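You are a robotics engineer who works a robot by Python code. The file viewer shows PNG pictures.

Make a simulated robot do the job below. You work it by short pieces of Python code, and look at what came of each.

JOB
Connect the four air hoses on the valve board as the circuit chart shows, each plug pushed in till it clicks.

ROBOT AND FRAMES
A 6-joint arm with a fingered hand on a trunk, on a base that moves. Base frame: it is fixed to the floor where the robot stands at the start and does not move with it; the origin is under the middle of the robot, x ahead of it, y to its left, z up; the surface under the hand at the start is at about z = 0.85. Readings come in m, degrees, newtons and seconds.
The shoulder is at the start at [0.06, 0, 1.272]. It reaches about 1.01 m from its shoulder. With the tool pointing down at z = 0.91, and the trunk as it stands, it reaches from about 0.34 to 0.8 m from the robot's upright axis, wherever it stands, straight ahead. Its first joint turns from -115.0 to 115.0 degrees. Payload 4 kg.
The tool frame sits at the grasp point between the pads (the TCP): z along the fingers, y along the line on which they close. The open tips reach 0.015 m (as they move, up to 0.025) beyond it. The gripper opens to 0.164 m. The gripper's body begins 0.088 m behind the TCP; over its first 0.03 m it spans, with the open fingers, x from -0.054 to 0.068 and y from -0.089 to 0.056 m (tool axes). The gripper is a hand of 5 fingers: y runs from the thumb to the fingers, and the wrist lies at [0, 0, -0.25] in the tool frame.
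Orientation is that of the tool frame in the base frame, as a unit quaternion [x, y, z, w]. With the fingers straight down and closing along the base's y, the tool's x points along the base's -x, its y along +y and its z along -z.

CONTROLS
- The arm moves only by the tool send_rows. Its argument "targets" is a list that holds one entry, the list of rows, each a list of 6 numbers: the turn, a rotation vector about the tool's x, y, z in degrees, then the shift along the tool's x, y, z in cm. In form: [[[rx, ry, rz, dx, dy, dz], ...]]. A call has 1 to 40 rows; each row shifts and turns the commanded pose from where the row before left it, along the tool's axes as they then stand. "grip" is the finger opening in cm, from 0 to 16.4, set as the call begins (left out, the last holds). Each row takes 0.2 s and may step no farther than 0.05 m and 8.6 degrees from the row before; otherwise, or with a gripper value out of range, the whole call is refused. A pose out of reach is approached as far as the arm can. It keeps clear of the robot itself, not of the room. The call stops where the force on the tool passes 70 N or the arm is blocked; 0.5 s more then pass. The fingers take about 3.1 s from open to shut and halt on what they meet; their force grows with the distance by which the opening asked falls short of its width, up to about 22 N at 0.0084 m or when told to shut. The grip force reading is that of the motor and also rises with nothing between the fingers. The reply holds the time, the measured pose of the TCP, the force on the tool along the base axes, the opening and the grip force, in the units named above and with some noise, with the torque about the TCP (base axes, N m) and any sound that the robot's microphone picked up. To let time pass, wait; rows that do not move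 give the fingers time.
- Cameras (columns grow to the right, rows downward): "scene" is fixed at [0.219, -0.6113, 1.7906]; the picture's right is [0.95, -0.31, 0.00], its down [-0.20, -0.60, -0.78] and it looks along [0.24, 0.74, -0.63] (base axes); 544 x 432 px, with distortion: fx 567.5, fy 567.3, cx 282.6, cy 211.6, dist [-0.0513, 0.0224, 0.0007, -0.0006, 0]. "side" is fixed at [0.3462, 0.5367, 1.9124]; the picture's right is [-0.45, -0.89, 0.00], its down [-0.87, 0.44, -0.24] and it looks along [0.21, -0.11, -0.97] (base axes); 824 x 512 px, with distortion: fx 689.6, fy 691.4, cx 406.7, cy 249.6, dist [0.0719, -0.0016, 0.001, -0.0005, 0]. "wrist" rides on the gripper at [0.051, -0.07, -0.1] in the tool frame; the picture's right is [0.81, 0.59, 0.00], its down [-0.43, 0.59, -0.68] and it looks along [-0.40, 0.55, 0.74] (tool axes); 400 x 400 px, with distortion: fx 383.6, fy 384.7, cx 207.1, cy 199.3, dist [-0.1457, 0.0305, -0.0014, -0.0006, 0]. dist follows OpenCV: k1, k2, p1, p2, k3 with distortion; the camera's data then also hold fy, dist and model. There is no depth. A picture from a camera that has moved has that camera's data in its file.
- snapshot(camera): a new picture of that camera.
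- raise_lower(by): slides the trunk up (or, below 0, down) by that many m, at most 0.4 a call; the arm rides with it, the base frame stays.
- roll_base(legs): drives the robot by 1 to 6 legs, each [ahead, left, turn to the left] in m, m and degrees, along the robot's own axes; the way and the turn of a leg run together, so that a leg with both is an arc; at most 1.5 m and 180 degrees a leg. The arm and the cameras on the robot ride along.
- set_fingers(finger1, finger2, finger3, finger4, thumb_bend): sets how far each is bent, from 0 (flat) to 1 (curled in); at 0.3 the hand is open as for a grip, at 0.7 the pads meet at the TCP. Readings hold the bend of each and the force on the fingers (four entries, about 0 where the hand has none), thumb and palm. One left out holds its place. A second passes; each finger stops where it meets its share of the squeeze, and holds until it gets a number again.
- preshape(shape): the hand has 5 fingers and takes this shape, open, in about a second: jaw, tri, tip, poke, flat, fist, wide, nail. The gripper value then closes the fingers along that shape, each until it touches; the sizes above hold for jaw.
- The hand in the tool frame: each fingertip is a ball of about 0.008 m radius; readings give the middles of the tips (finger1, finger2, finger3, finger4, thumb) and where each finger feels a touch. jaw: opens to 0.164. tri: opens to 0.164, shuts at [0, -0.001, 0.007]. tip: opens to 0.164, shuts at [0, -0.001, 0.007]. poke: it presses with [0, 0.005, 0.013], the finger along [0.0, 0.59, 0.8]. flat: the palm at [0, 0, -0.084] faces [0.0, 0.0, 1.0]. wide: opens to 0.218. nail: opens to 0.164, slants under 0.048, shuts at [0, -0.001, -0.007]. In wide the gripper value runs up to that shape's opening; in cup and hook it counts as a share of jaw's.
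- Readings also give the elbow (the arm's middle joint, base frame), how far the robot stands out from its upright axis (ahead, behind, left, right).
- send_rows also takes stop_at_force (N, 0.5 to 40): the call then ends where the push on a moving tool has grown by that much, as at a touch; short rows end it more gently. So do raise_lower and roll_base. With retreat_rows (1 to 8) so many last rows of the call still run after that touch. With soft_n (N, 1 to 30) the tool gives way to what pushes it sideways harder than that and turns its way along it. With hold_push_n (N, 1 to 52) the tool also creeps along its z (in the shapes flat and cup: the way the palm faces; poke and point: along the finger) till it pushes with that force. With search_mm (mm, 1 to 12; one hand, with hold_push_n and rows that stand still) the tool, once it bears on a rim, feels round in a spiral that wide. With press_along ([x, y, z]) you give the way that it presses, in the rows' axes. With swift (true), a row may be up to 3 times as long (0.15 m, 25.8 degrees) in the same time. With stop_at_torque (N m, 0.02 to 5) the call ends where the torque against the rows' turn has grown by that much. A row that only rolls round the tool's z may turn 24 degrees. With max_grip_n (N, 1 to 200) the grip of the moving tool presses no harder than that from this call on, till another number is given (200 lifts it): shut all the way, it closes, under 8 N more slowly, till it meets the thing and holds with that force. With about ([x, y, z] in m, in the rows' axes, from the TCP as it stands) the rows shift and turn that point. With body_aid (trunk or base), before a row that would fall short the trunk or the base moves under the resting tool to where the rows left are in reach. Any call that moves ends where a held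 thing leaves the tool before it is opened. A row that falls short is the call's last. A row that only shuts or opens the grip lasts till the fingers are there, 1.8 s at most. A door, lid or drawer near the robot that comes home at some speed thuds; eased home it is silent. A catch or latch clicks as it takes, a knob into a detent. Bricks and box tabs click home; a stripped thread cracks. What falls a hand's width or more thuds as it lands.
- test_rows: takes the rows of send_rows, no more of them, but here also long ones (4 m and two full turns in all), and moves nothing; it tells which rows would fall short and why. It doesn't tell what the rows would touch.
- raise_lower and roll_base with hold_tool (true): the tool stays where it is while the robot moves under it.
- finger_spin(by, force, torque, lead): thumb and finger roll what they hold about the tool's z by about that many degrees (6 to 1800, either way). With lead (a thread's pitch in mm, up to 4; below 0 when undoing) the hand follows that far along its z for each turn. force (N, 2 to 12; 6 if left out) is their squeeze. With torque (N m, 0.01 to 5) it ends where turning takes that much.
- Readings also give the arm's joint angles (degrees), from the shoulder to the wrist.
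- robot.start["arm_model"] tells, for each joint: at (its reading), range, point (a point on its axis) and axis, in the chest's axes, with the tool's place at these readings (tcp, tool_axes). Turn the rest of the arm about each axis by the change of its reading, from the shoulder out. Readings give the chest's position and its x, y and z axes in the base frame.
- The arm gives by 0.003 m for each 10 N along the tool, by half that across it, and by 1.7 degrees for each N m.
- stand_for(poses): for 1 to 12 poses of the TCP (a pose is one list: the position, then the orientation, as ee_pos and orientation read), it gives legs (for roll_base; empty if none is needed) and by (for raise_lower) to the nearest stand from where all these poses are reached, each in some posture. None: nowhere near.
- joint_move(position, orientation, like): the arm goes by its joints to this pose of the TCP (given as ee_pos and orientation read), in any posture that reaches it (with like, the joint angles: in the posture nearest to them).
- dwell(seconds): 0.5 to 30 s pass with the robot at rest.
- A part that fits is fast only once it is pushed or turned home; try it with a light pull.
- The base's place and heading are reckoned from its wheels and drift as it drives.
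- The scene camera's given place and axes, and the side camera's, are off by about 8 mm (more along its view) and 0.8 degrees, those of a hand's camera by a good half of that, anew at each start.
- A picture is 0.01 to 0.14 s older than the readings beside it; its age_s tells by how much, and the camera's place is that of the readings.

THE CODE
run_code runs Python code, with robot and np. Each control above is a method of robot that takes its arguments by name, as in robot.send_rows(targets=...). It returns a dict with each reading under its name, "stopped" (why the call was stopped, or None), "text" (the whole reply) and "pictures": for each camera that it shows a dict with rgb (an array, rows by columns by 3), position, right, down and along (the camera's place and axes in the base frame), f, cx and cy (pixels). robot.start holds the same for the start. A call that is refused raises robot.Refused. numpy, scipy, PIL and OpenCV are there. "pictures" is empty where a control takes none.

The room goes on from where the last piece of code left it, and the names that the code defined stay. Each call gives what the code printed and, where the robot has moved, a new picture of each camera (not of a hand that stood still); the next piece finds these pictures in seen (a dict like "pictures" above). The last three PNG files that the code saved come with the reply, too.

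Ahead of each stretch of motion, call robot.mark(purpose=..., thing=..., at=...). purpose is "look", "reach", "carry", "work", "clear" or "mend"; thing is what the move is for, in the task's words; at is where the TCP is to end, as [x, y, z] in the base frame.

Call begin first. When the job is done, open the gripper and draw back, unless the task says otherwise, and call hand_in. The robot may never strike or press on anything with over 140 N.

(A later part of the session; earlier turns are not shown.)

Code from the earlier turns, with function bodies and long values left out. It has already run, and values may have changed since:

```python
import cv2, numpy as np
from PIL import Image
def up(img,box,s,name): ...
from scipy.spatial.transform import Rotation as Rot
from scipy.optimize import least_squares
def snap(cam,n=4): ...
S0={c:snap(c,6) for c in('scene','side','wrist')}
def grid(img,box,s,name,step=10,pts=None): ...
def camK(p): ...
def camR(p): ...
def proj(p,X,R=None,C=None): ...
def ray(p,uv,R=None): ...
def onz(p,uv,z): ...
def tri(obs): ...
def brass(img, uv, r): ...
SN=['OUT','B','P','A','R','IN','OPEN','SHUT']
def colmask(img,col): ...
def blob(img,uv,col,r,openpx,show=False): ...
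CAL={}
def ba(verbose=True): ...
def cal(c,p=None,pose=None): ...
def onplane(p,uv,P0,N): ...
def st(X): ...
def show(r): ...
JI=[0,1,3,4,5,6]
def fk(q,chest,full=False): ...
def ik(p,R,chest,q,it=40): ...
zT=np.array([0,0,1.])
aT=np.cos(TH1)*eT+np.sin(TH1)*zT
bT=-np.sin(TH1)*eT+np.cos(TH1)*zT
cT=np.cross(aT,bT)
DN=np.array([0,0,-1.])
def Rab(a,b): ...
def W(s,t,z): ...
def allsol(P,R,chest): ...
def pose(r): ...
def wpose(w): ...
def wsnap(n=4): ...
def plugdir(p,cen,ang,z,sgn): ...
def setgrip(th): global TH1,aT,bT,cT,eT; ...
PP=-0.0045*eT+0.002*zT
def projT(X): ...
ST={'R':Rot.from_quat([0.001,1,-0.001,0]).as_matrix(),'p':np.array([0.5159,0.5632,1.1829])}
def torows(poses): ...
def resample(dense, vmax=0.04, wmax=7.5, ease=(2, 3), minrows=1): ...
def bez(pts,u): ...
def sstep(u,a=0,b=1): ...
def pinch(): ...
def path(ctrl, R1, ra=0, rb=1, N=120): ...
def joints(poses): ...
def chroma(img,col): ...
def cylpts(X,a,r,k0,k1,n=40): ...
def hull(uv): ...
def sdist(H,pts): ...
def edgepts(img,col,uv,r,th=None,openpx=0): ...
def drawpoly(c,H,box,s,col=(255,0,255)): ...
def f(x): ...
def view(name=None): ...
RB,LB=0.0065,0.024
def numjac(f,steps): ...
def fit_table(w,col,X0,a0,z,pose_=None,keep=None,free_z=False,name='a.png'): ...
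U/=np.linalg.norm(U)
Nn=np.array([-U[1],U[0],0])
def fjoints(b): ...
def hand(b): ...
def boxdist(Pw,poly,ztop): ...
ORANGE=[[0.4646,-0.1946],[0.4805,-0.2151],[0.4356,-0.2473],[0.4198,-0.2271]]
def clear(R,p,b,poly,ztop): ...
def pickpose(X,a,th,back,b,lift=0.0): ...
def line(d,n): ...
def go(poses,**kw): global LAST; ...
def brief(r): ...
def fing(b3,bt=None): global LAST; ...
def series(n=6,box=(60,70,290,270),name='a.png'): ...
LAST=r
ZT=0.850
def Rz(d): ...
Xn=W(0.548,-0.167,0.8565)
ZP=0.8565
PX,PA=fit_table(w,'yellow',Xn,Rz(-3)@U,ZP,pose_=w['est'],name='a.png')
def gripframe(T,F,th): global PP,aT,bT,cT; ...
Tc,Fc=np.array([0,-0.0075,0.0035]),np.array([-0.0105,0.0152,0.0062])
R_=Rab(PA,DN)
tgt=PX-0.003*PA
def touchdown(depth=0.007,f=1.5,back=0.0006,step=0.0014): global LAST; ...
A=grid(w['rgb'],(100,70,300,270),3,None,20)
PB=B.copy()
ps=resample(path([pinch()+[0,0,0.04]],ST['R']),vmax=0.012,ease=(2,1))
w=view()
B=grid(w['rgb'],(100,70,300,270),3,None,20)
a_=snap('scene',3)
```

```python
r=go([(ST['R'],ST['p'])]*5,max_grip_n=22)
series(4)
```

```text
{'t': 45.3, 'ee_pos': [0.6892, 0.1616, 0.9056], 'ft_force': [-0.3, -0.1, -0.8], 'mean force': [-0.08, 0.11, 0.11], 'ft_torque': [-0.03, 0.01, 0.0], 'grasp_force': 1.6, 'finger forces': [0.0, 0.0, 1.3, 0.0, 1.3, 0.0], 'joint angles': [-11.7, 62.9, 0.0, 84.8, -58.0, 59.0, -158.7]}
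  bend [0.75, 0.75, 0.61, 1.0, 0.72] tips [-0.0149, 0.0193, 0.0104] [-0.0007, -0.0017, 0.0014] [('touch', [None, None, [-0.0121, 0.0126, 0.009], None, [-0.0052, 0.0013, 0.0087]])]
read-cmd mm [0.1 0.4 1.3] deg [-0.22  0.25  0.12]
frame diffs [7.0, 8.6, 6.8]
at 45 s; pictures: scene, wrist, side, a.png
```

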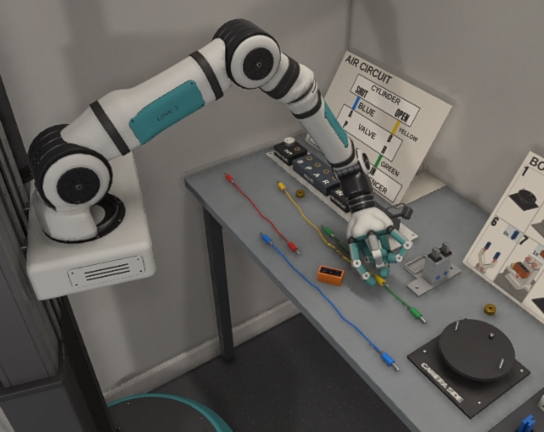

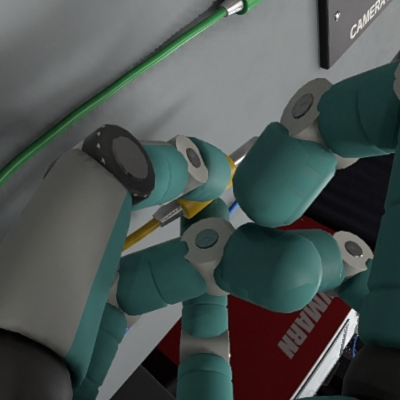

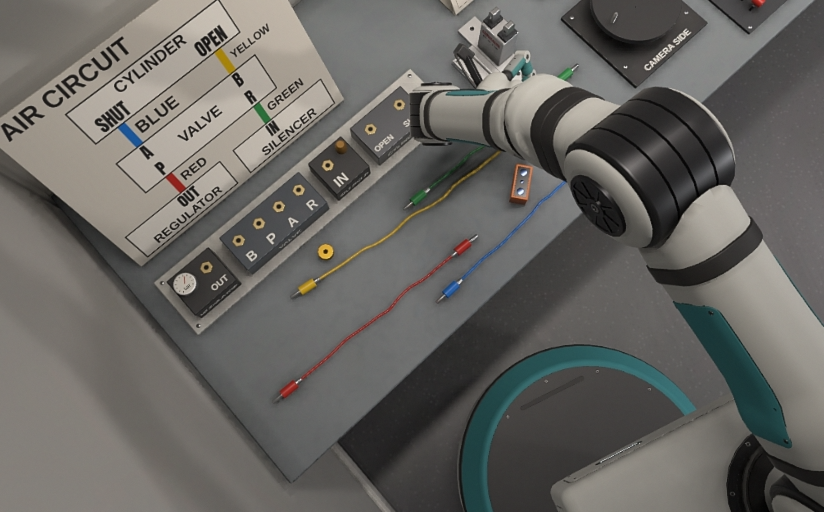

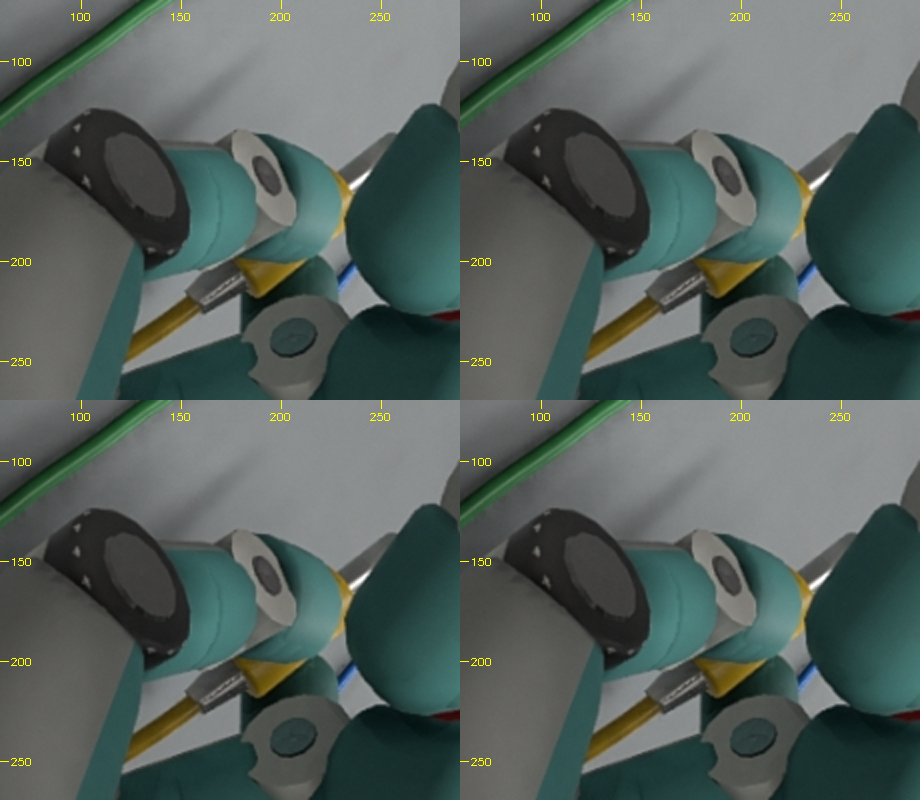

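```python
r=robot.set_fingers(finger3=0.8);LAST=r;brief(r)
series(4)
```

```text
{'t': 46.2, 'ee_pos': [0.6893, 0.1616, 0.9056], 'ft_force': [0.2, -0.3, 0.2], 'mean force': [-0.11, 0.1, -0.27], 'ft_torque': [-0.04, -0.01, 0.03], 'grasp_force': 4.1, 'finger forces': [0.1, 0.0, 4.3, 0.0, 4.3, 0.0], 'joint angles': [-11.7, 62.9, 0.0, 84.9, -58.0, 59.0, -158.7]}
  bend [0.75, 0.75, 0.61, 1.0, 0.72] tips [-0.0129, 0.0189, 0.0106] [-0.0007, -0.0017, 0.0014] [('touch', [None, None, [-0.0114, 0.0133, 0.0097], None, [-0.0051, 0.001, 0.01]])]
frame diffs [2.5, 4.6, 1.8]
at 46 s; pictures: scene, wrist, side, a.png
```

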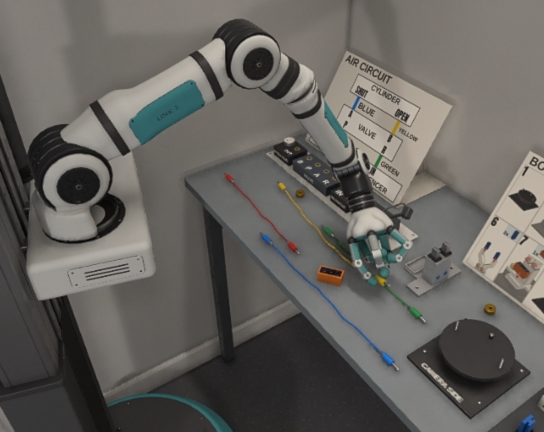

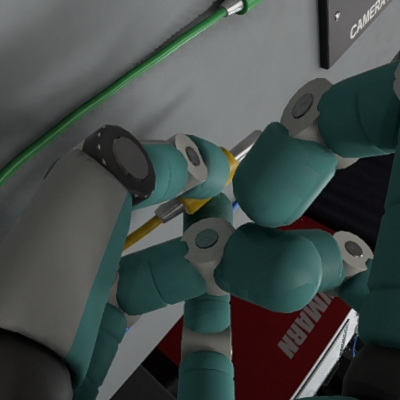

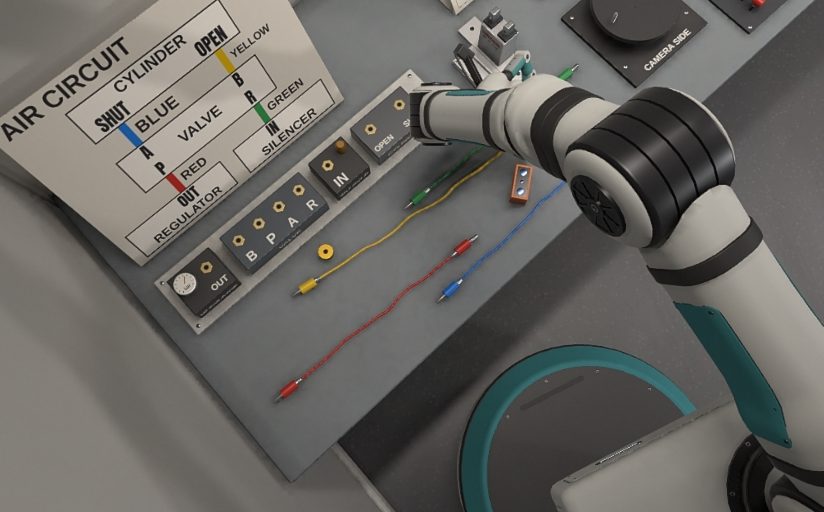

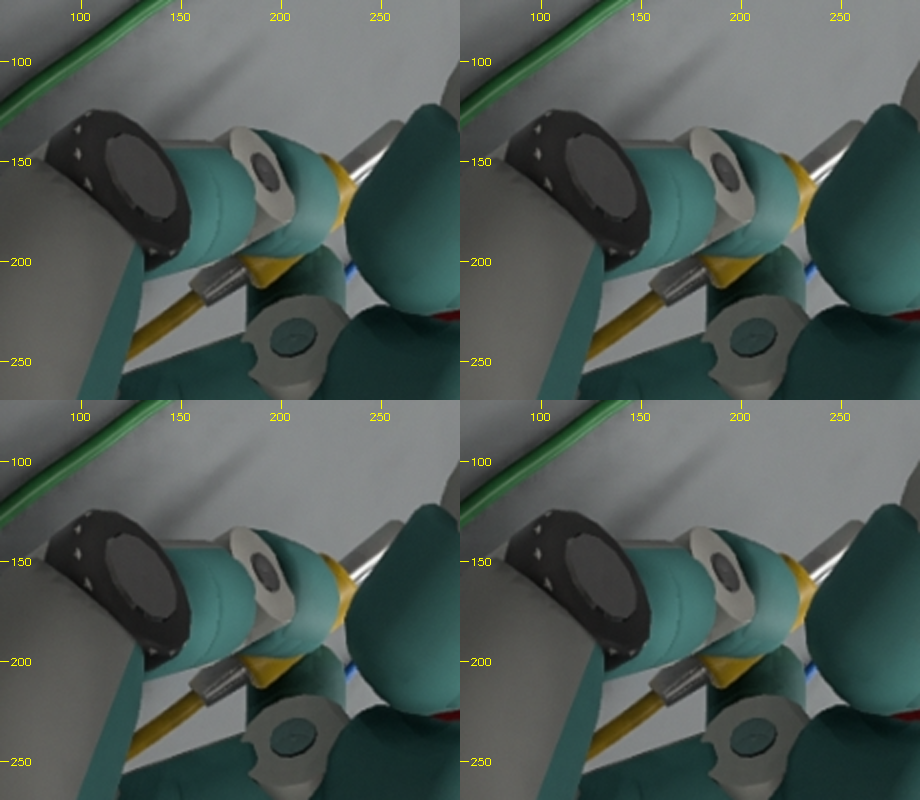

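```python
w=view();grid(w['rgb'],(130,100,290,250),7,'a.png')
a_=snap('scene',5);grid(a_['rgb'],(355,255,405,300),20,'b.png',5)
```

```text
at 46 s; pictures: a.png, b.png
```

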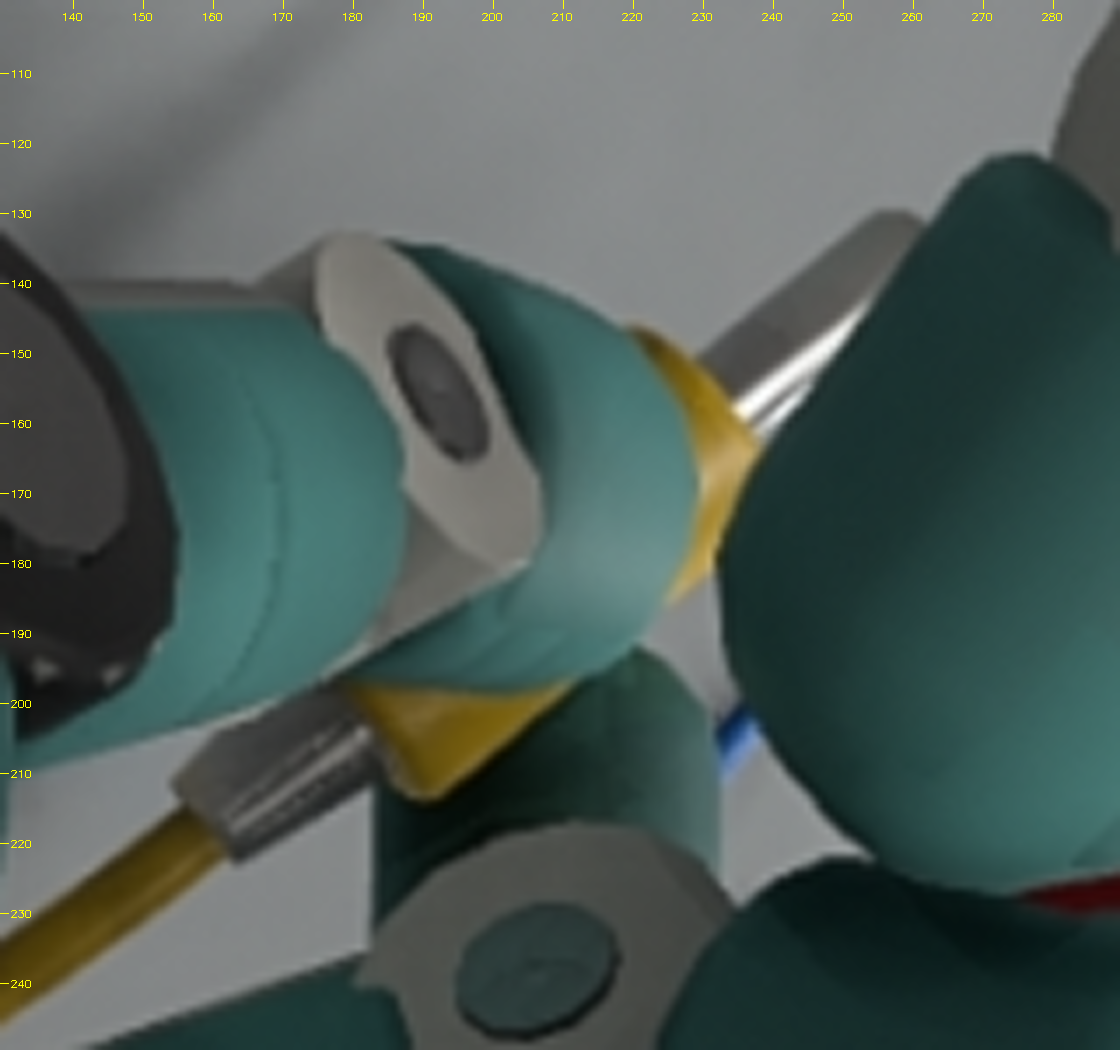

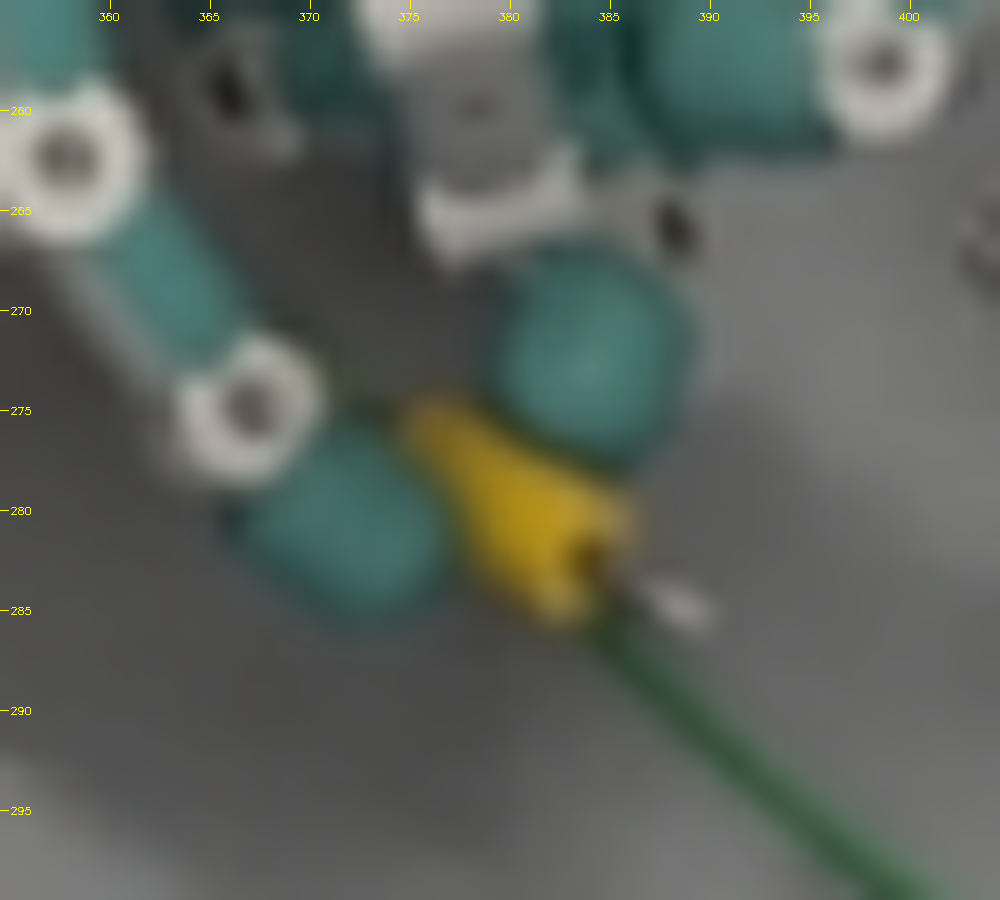

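```python
LN,LC=0.0165,0.009
def parts(X,a): return {'body':cylpts(X,a,RB,-LB/2,LB/2),'nose':np.r_[cylpts(X,a,0.003,LB/2,LB/2+LN-0.001),cylpts(X,a,0.0021,LB/2,LB/2+LN)],
   'collar':np.r_[cylpts(X,a,0.0044,-LB/2,-LB/2),cylpts(X,a,0.0028,-LB/2-LC,-LB/2-LC)]}
def drawplug(im,pj,X,a,box,s):
    for k,col in(('body',(255,0,255)),('nose',(0,255,255)),('collar',(255,255,0))): drawpoly(im,hull(pj(parts(X,a)[k])),box,s,col)
def sph(az,el): return np.array([np.cos(el)*np.cos(az),np.cos(el)*np.sin(az),np.sin(el)])
def fit_hand(edges,X0,a0,mid=None,smid=0.001,extra=None,sa=None):
    def f(x):
        X=x[:3];a=sph(x[3],x[4]);P_=parts(X,a);r=[sdist(hull(projT(P_[k])),E)/0.5 for k,E in edges.items() if len(E)]
        if mid is not None: d=mid-X;r.append((d-a*(d@a))/smid)
        if extra: r.append(extra(X,a))
        if sa: r.append((a-a0)/sa)
        return np.concatenate(r)
    s=least_squares(f,np.r_[X0,np.arctan2(a0[1],a0[0]),np.arcsin(a0[2])],x_scale=[1e-3]*3+[.02]*2,loss='soft_l1',f_scale=1.5,jac=numjac(f,[1e-4]*3+[3e-3]*2))
    sd=np.sqrt(np.diag(np.linalg.inv(s.jac.T@s.jac)))
    print('hand fit',s.x[:3],'az/el',np.degrees(s.x[3:]).round(1),'sd',(sd[:3]*1e3).round(1),np.degrees(sd[3:]).round(1),'res',np.abs(s.fun).mean().round(2))
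    return s.x[:3],sph(s.x[3],s.x[4])
edges={'body':[(221,146.3),(226,148.5),(230,152),(234,157),(237,162),(226,186.3),(211,197.3),(204,204),(196,211),(191,214),(187,211.5)],
'nose':[(230,150),(236,145),(243,139.3),(250,133.6),(254,130.6),(257,129.5),(260.5,130.5),(239,162)],
'collar':[(154.3,211.3),(158,206),(166,201.7),(175,197),(163.5,222.5),(172,218),(181,212.5),(157,215),(160.5,219.3)]}
Rt,pt=w['est'];sc=cal('scene')
def ex(X,a): return ((proj(sc,pt+np.array([X+a*(LB/2+LN),X+a*LB/2])@Rt.T)-np.array([(390,286.2),(383.8,282.5)]))/1.0).ravel()
mid=(np.array(LAST['touch'][2])+np.array(LAST['touch'][4]))/2
HX,HA=fit_hand(edges,mid+0.003*aT,aT,mid)
HX,HA=fit_hand(edges,mid+0.003*aT,aT,mid,extra=ex);print(ex(HX,HA),'h',(HX-mid)@HA+LB/2,'world axis',Rt@HA)
box=(130,100,290,250);im=grid(w['rgb'],box,7,None);drawplug(im,projT,HX,HA,box,7);Image.fromarray(im).save('a.png')
```

```text
hand fit [-0.0044  0.0044  0.0076] az/el [11.9 33.6] sd [0.2 0.3 0.4] [0.7 0.8] res 1.21
hand fit [-0.0045  0.0045  0.0077] az/el [12.  33.8] sd [0.2 0.3 0.4] [0.7 0.8] res 1.18
[ 0.0666 -1.4624  0.7953 -1.0007] h 0.013439444580520914 world axis [ 0.3167 -0.9265  0.2034]
at 46 s; pictures: a.png
```

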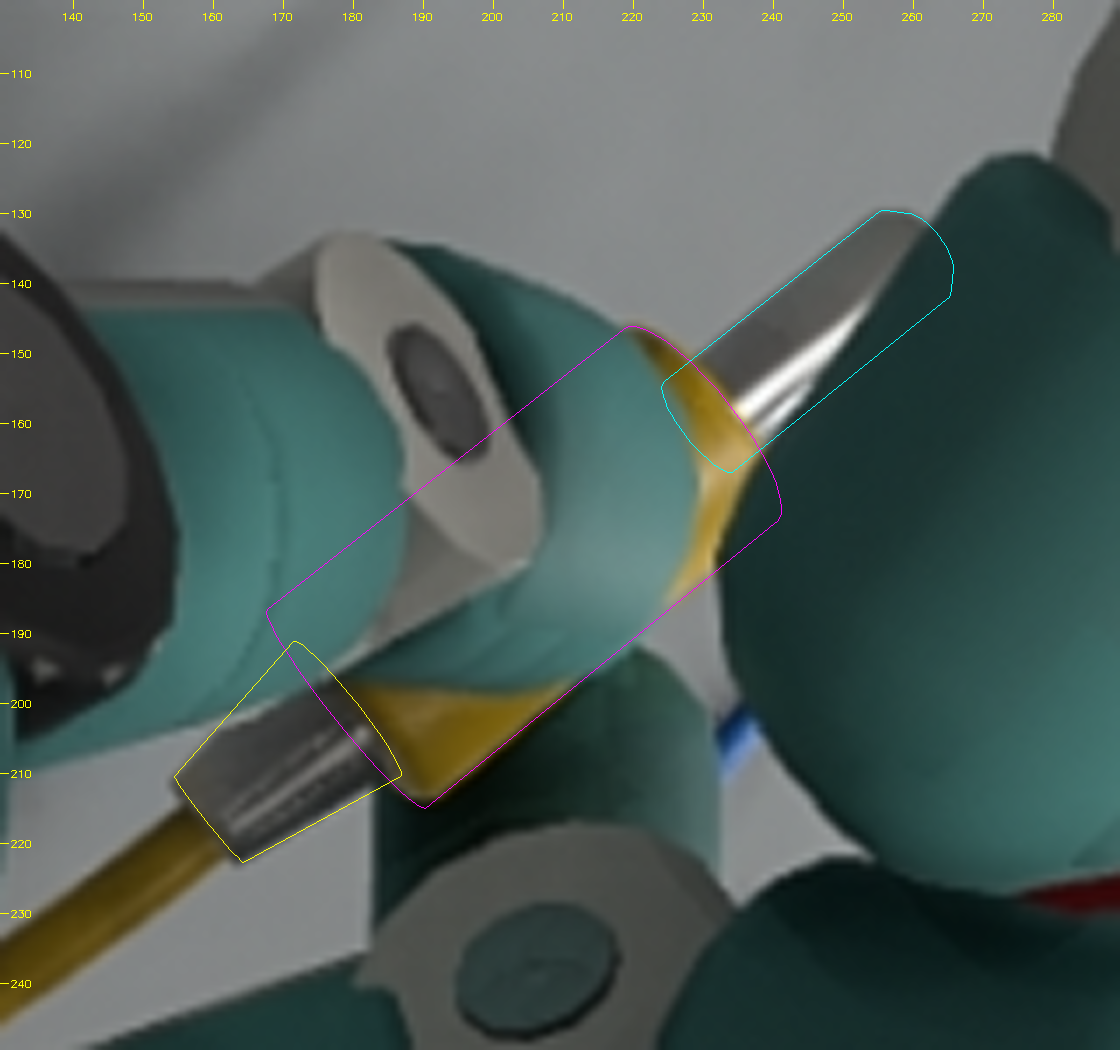

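```python
def plugframe(X,a):
    global aT,bT,cT,PP
    aT=a/np.linalg.norm(a);bT=zT-aT*(aT@zT);bT/=np.linalg.norm(bT);cT=np.cross(aT,bT);PP=X.copy()
def ikpos(P_,qw,ch,q):
    # arm joints for the held point at P_, wrist joints given
    q=np.r_[q[:3],qw]
    for k in range(30):
        p,R,pts,axs=fk(q,ch,True);X=p+R@PP;e=P_-X
        if np.linalg.norm(e)<1e-6: break
        q[:3]+=np.degrees(np.linalg.solve(np.cross(axs[:3],X-pts[:3]).T,e))
    return q
def jpath(ctrl,R1,wseed,ra=0.05,rb=0.9,N=100):
    ch=np.array(LAST['chest position']);q0,e=ik(ST['p'],ST['R'],ch,np.array(LAST['joint angles'])[JI])
    q1,e=ik(ctrl[-1]-R1@PP,R1,ch,np.r_[-20,58,95,wseed]);assert e<1e-3
    out=[];q=q0;Q=[]
    for u in np.linspace(0,1,N):
        k=np.clip((u-ra)/(rb-ra),0,1);k=0.5*k+0.5*sstep(k);P_=bez([pinch()]+ctrl,u)
        q=ikpos(P_,q0[3:]*(1-k)+q1[3:]*k,ch,q);p,R=fk(q,ch);out.append((R,p));Q.append(q.copy())
    # make the ends exact
    d0=Rot.from_matrix(ST['R']@out[0][0].T).as_rotvec();d1=Rot.from_matrix(R1@out[-1][0].T).as_rotvec();res=[]
    for u,(R,p) in zip(np.linspace(0,1,N),out):
        R2=Rot.from_rotvec(d0*(1-u)+d1*u).as_matrix()@R;res.append((R2,p+R@PP-R2@PP))
    print('q0',q0.round(),'q1',q1.round())
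    return res
BODY=np.array([[0.05*np.cos(t),0.05*np.sin(t),-0.095] for t in np.linspace(0,6.28,12)]+[[0.051+dx,-0.07+dy,-0.1+dz] for dx in(-.012,.012) for dy in(-.012,.012) for dz in(-.012,.012)])
def lowest(ps,b=0.66):
    H=np.concatenate(list(hand(b).values())+[BODY]);return [round(float((p+H@R.T)[:,2].min()-0.008-ZT),3) for R,p in ps]
ZS=0.8882
plugframe(HX,HA);R_=Rab(DN,Nn);SK=CAL['X']['OPEN'].copy();SK[2]=ZS;SK[:2]+=np.array([0.6722,0.1823])-CAL['X']['yelR'][:2]
tgt=SK+[0,0,LB/2+LN+0.014]
dense=jpath([pinch()+[0,0,0.07],tgt-0.07*Nn+0.02*U+[0,0,0.09],tgt+[0,0,0.03],tgt],R_,[0,-30,-100])
ps=resample(dense);print(len(ps));print(joints(ps).round());print(lowest(ps));print(np.array([np.r_[st(p+R@PP)[0],(p+R@PP)[2],R@aT] for R,p in ps]).round(2))
print(robot.test_rows(targets=[torows(ps)])['text'])
```

```text
q0 [ -12.   63.   85.  -58.   59. -158.] q1 [ -14.   55.  107.   -3.  -38. -101.]
22
[[ -12.   62.   86.  -58.   59. -158.]
 [ -12.   58.   88.  -56.   56. -157.]
 [ -11.   54.   92.  -54.   52. -154.]
 [ -11.   50.   94.  -51.   47. -151.]
 [ -11.   48.   97.  -49.   43. -149.]
 [ -11.   45.   99.  -46.   38. -146.]
 [ -10.   43.  101.  -43.   33. -143.]
 [ -10.   41.  102.  -41.   28. -140.]
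 [ -10.   40.  104.  -38.   24. -137.]
 [  -9.   39.  105.  -35.   19. -135.]
 [  -9.   38.  107.  -32.   14. -132.]
 [  -9.   38.  108.  -29.    8. -129.]
 [  -9.   38.  109.  -26.    3. -125.]
 [  -9.   39.  110.  -23.   -2. -122.]
 [ -10.   40.  111.  -20.   -8. -119.]
 [ -10.   41.  111.  -17.  -13. -116.]
 [ -11.   43.  111.  -14.  -19. -112.]
 [ -12.   46.  111.  -10.  -25. -109.]
 [ -13.   48.  110.   -7.  -31. -105.]
 [ -14.   51.  109.   -4.  -36. -103.]
 [ -14.   53.  108.   -3.  -38. -101.]
 [ -14.   55.  107.   -3.  -38. -101.]]
[0.051, 0.065, 0.08, 0.09, 0.097, 0.104, 0.109, 0.113, 0.117, 0.119, 0.121, 0.122, 0.123, 0.123, 0.117, 0.111, 0.103, 0.094, 0.083, 0.069, 0.056, 0.047]
[[ 0.54 -0.16  0.91  0.32 -0.93  0.2 ]
 [ 0.54 -0.16  0.92  0.29 -0.94  0.16]
 [ 0.53 -0.15  0.94  0.24 -0.97  0.09]
 [ 0.51 -0.14  0.95  0.19 -0.98  0.02]
 [ 0.5  -0.14  0.95  0.15 -0.99 -0.06]
 [ 0.49 -0.13  0.96  0.1  -0.98 -0.15]
 [ 0.47 -0.12  0.97  0.06 -0.97 -0.23]
 [ 0.46 -0.11  0.97  0.03 -0.95 -0.32]
 [ 0.45 -0.1   0.97 -0.01 -0.91 -0.41]
 [ 0.43 -0.1   0.98 -0.04 -0.87 -0.5 ]
 [ 0.42 -0.09  0.98 -0.06 -0.81 -0.58]
 [ 0.41 -0.08  0.98 -0.08 -0.74 -0.66]
 [ 0.4  -0.07  0.98 -0.1  -0.67 -0.74]
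 [ 0.39 -0.06  0.98 -0.11 -0.59 -0.8 ]
 [ 0.37 -0.05  0.98 -0.11 -0.5  -0.86]
 [ 0.36 -0.04  0.97 -0.1  -0.4  -0.91]
 [ 0.36 -0.03  0.97 -0.09 -0.31 -0.95]
 [ 0.35 -0.02  0.96 -0.07 -0.21 -0.98]
 [ 0.34 -0.01  0.96 -0.04 -0.11 -0.99]
 [ 0.33 -0.01  0.95 -0.01 -0.04 -1.  ]
 [ 0.33 -0.    0.94  0.    0.   -1.  ]
 [ 0.33 -0.    0.93 -0.   -0.   -1.  ]]
every row is in reach
fingertips at the last pose, as now bent (base frame): [[0.735, 0.376, 0.931], [0.728, 0.407, 0.934], [0.777, 0.425, 0.934], [0.72, 0.388, 0.942], [0.77, 0.4, 0.933]]
at 46 s; pictures: scene, wrist, side
```

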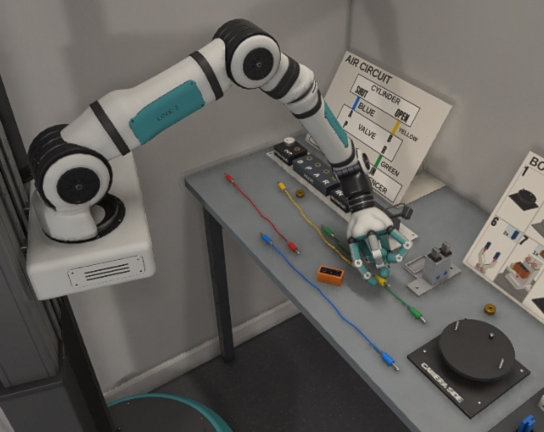

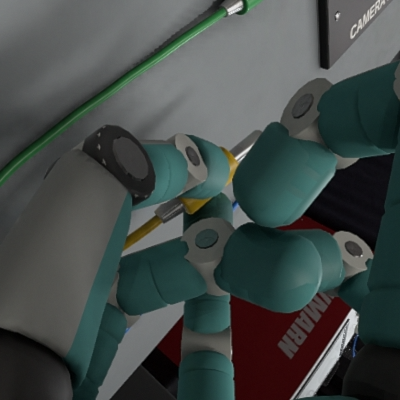

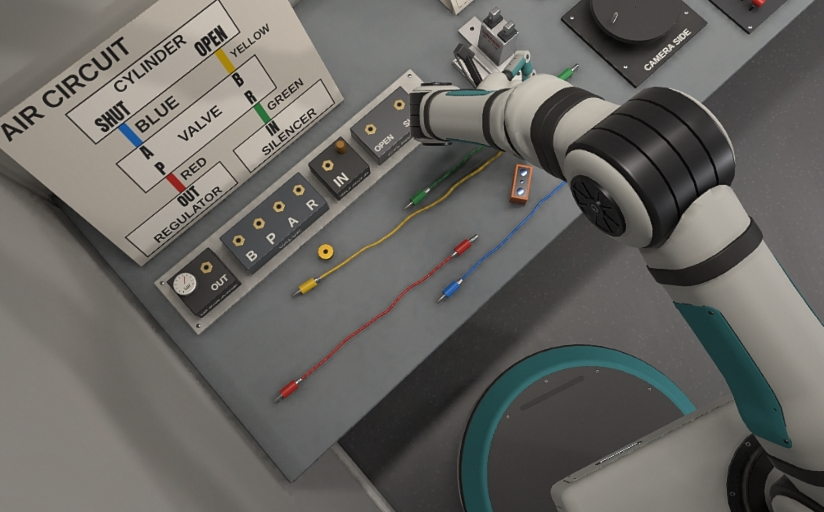

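```python
robot.mark(purpose='carry',thing='yellow hose plug to cylinder OPEN',at=[float(x) for x in ps[-1][1]])
r=go(ps)
w=view('w6');c=cal('wrist',w,w['est']);pr=proj(c,[CAL['X'][n] for n in SN]);print(pr.round(1).tolist())
box=(0,0,400,300);im=grid(w['rgb'],box,3,None,20,pr);drawplug(im,projT,HX,HA,box,3);Image.fromarray(im).save('a.png')
a_=snap('scene',4);grid(a_['rgb'],(320,150,410,230),12,'b.png',5)
b_=snap('side',4);grid(b_['rgb'],(320,80,440,190),9,'c.png',10)
```

```text
{'t': 51.1, 'ee_pos': [0.7684, 0.3996, 0.9326], 'ft_force': [0.1, 0.1, -0.3], 'ft_torque': [-0.01, 0.0, 0.03], 'grasp_force': 4.3, 'finger forces': [0.1, 0.1, 4.0, 0.1, 4.0, 0.0], 'joint angles': [-14.1, 54.4, 0.0, 107.4, -3.1, -38.3, -100.9]}
  bend [0.75, 0.75, 0.61, 1.0, 0.72] tips [-0.0128, 0.0187, 0.011] [-0.0007, -0.0017, 0.0014] [('touch', [None, None, [-0.0095, 0.0133, 0.0101], None, [-0.005, 0.0013, 0.0094]])]
read-cmd mm [-1.  -1.5  0.5] deg [-0.05 -0.02 -0.06]
[[370.6, 393.9], [364.4, 372.0], [359.3, 354.3], [352.9, 332.9], [345.0, 306.4], [328.5, 253.1], [284.1, 119.2], [225.9, -40.4]]
at 51 s; pictures: scene, wrist, side, a.png, b.png, c.png
```

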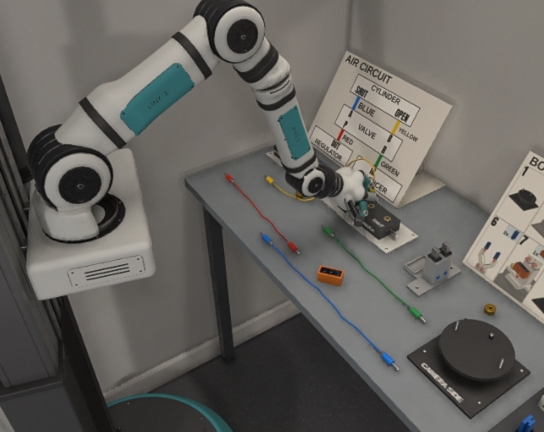

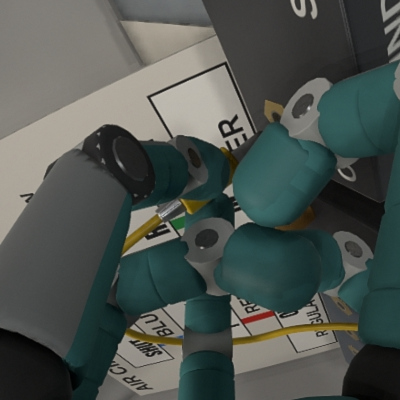

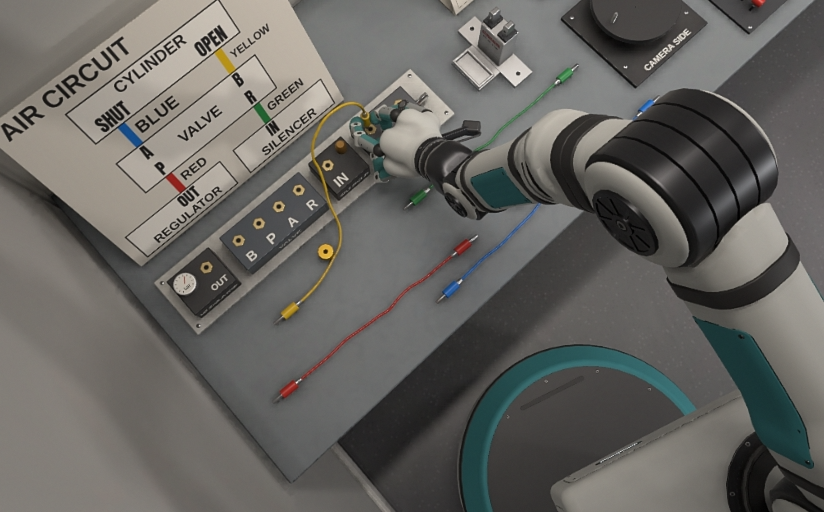

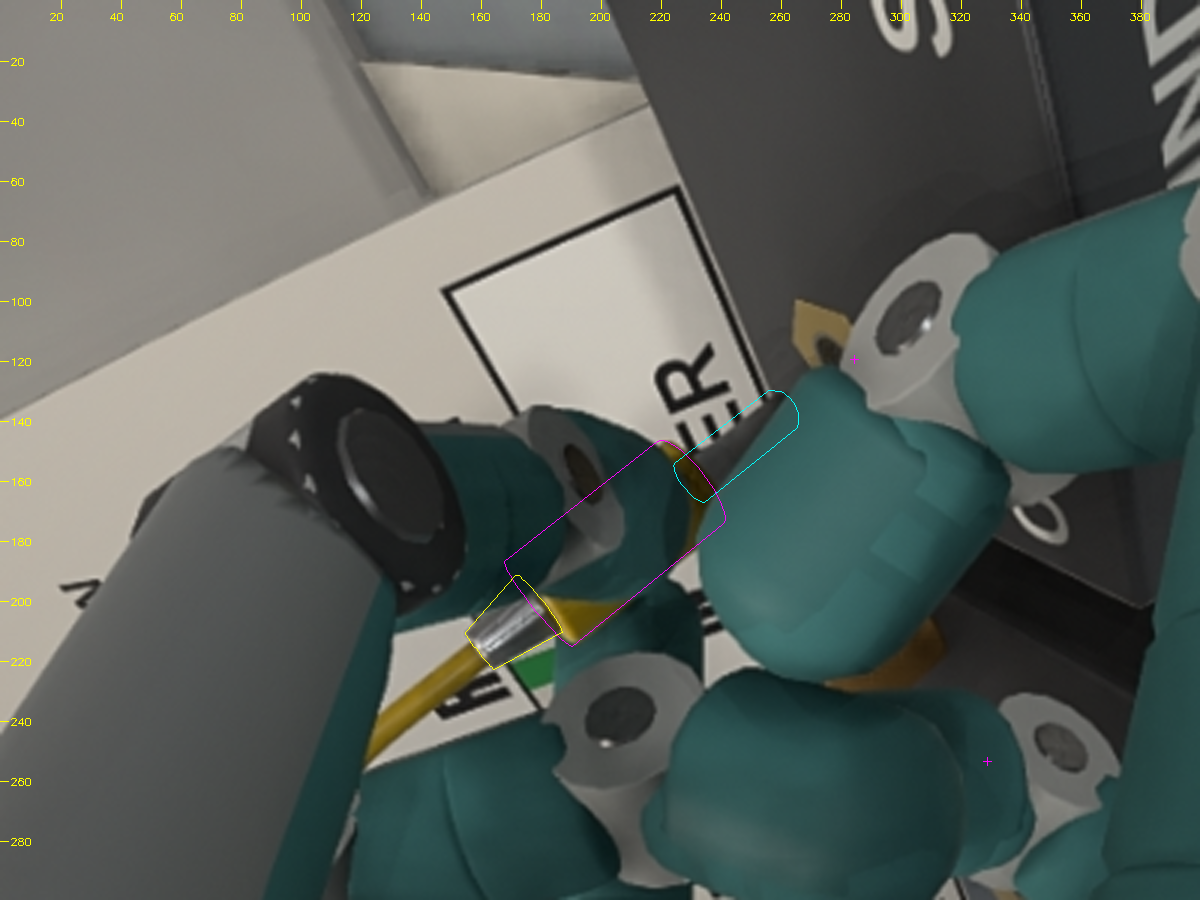

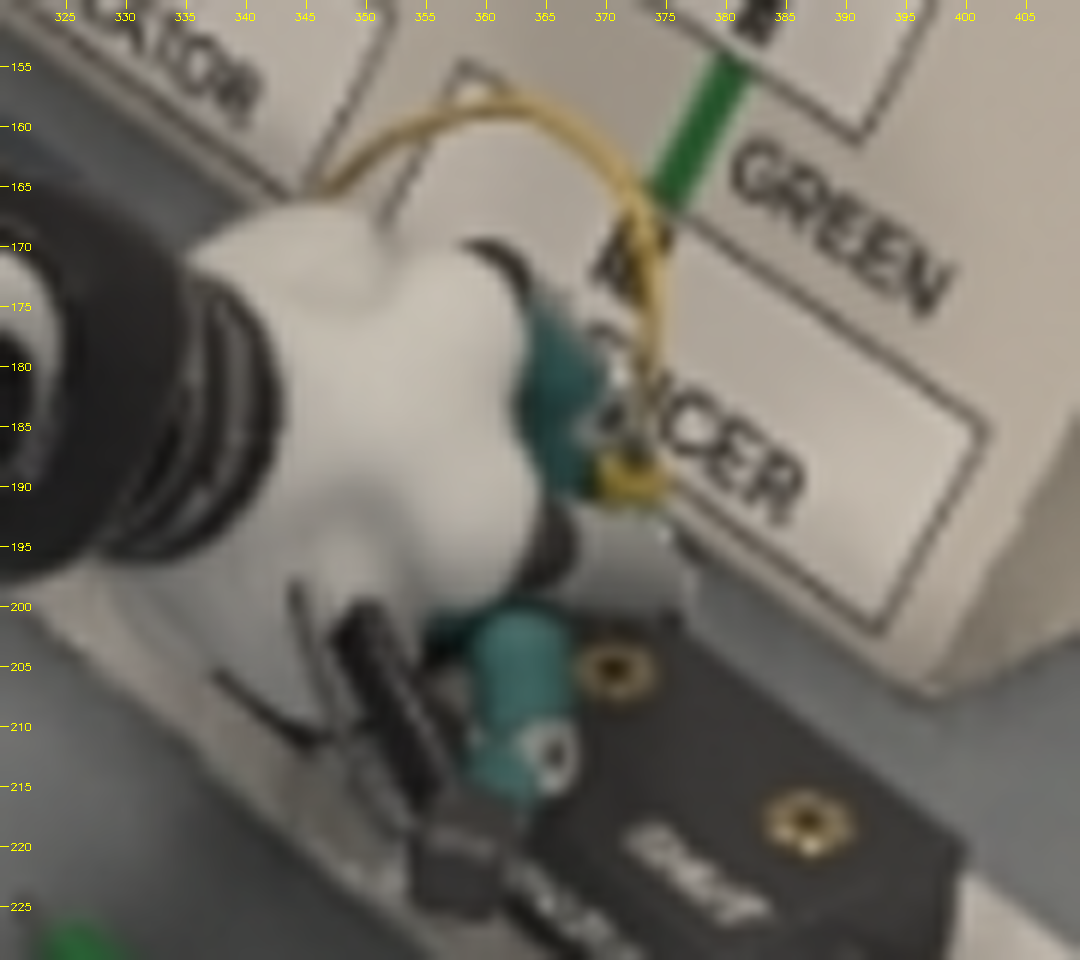

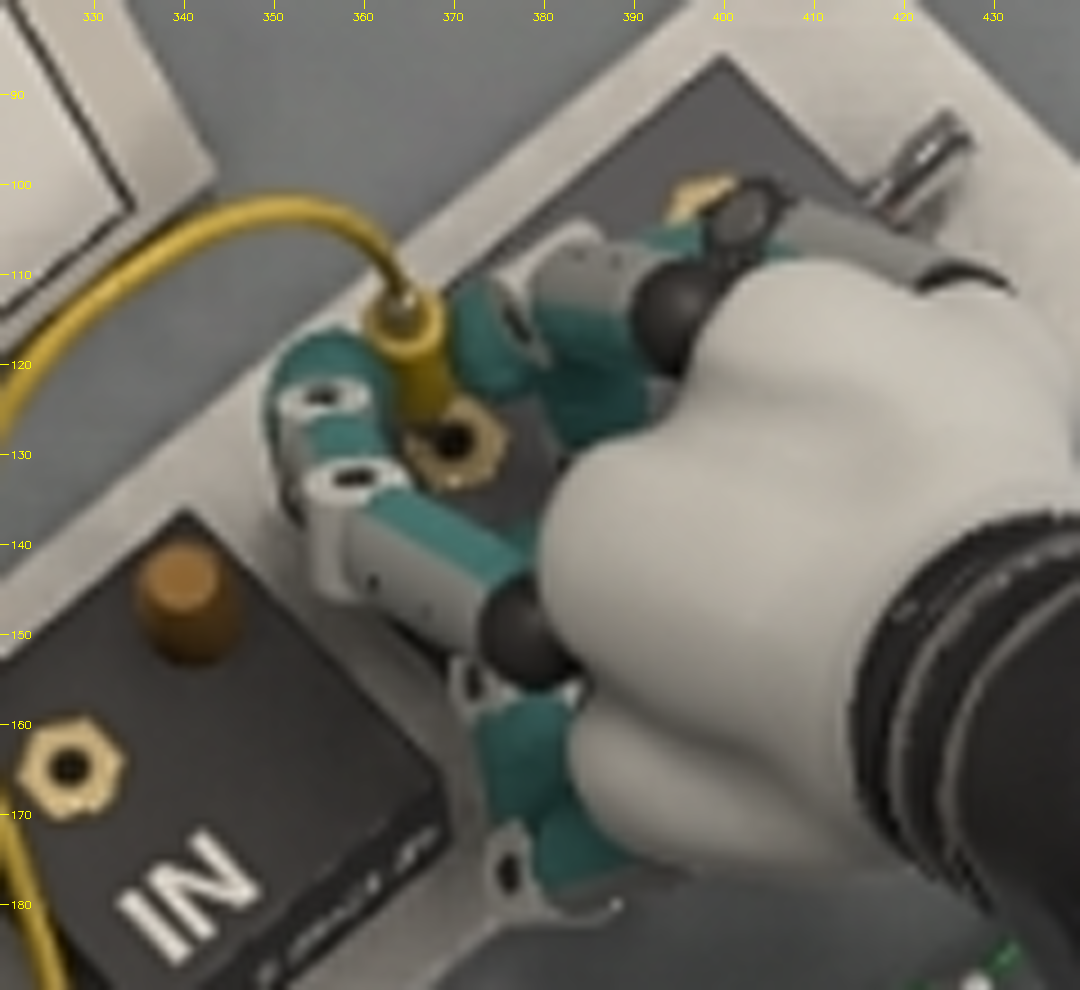

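```python
w6=w;s6=b_;a6=a_
def bright(img,g=0.6): return (255*(img/255.)**g).astype(np.uint8)
box=(205,90,305,190);im=grid(bright(w['rgb']),box,10,None,10);drawplug(im,projT,HX,HA,box,10);Image.fromarray(im).save('a.png')
A=grid(w['rgb'],(135,50,240,110),10,None,10);B=grid(S0['side']['rgb'],(305,70,357,110),10,None,5);C=grid(S0['scene']['rgb'],(375,175,428,215),10,None,5)
Image.fromarray(np.vstack([A,np.hstack([B,C])])).save('b.png')
Rt,pt=w['est'];sd_=cal('side');box=(350,102,385,140);im=grid(s6['rgb'],box,26,None,5);drawplug(im,lambda X:proj(sd_,pt+X@Rt.T),HX,HA,box,26);Image.fromarray(im).save('c.png')
```

```text
at 51 s; pictures: a.png, b.png, c.png
```

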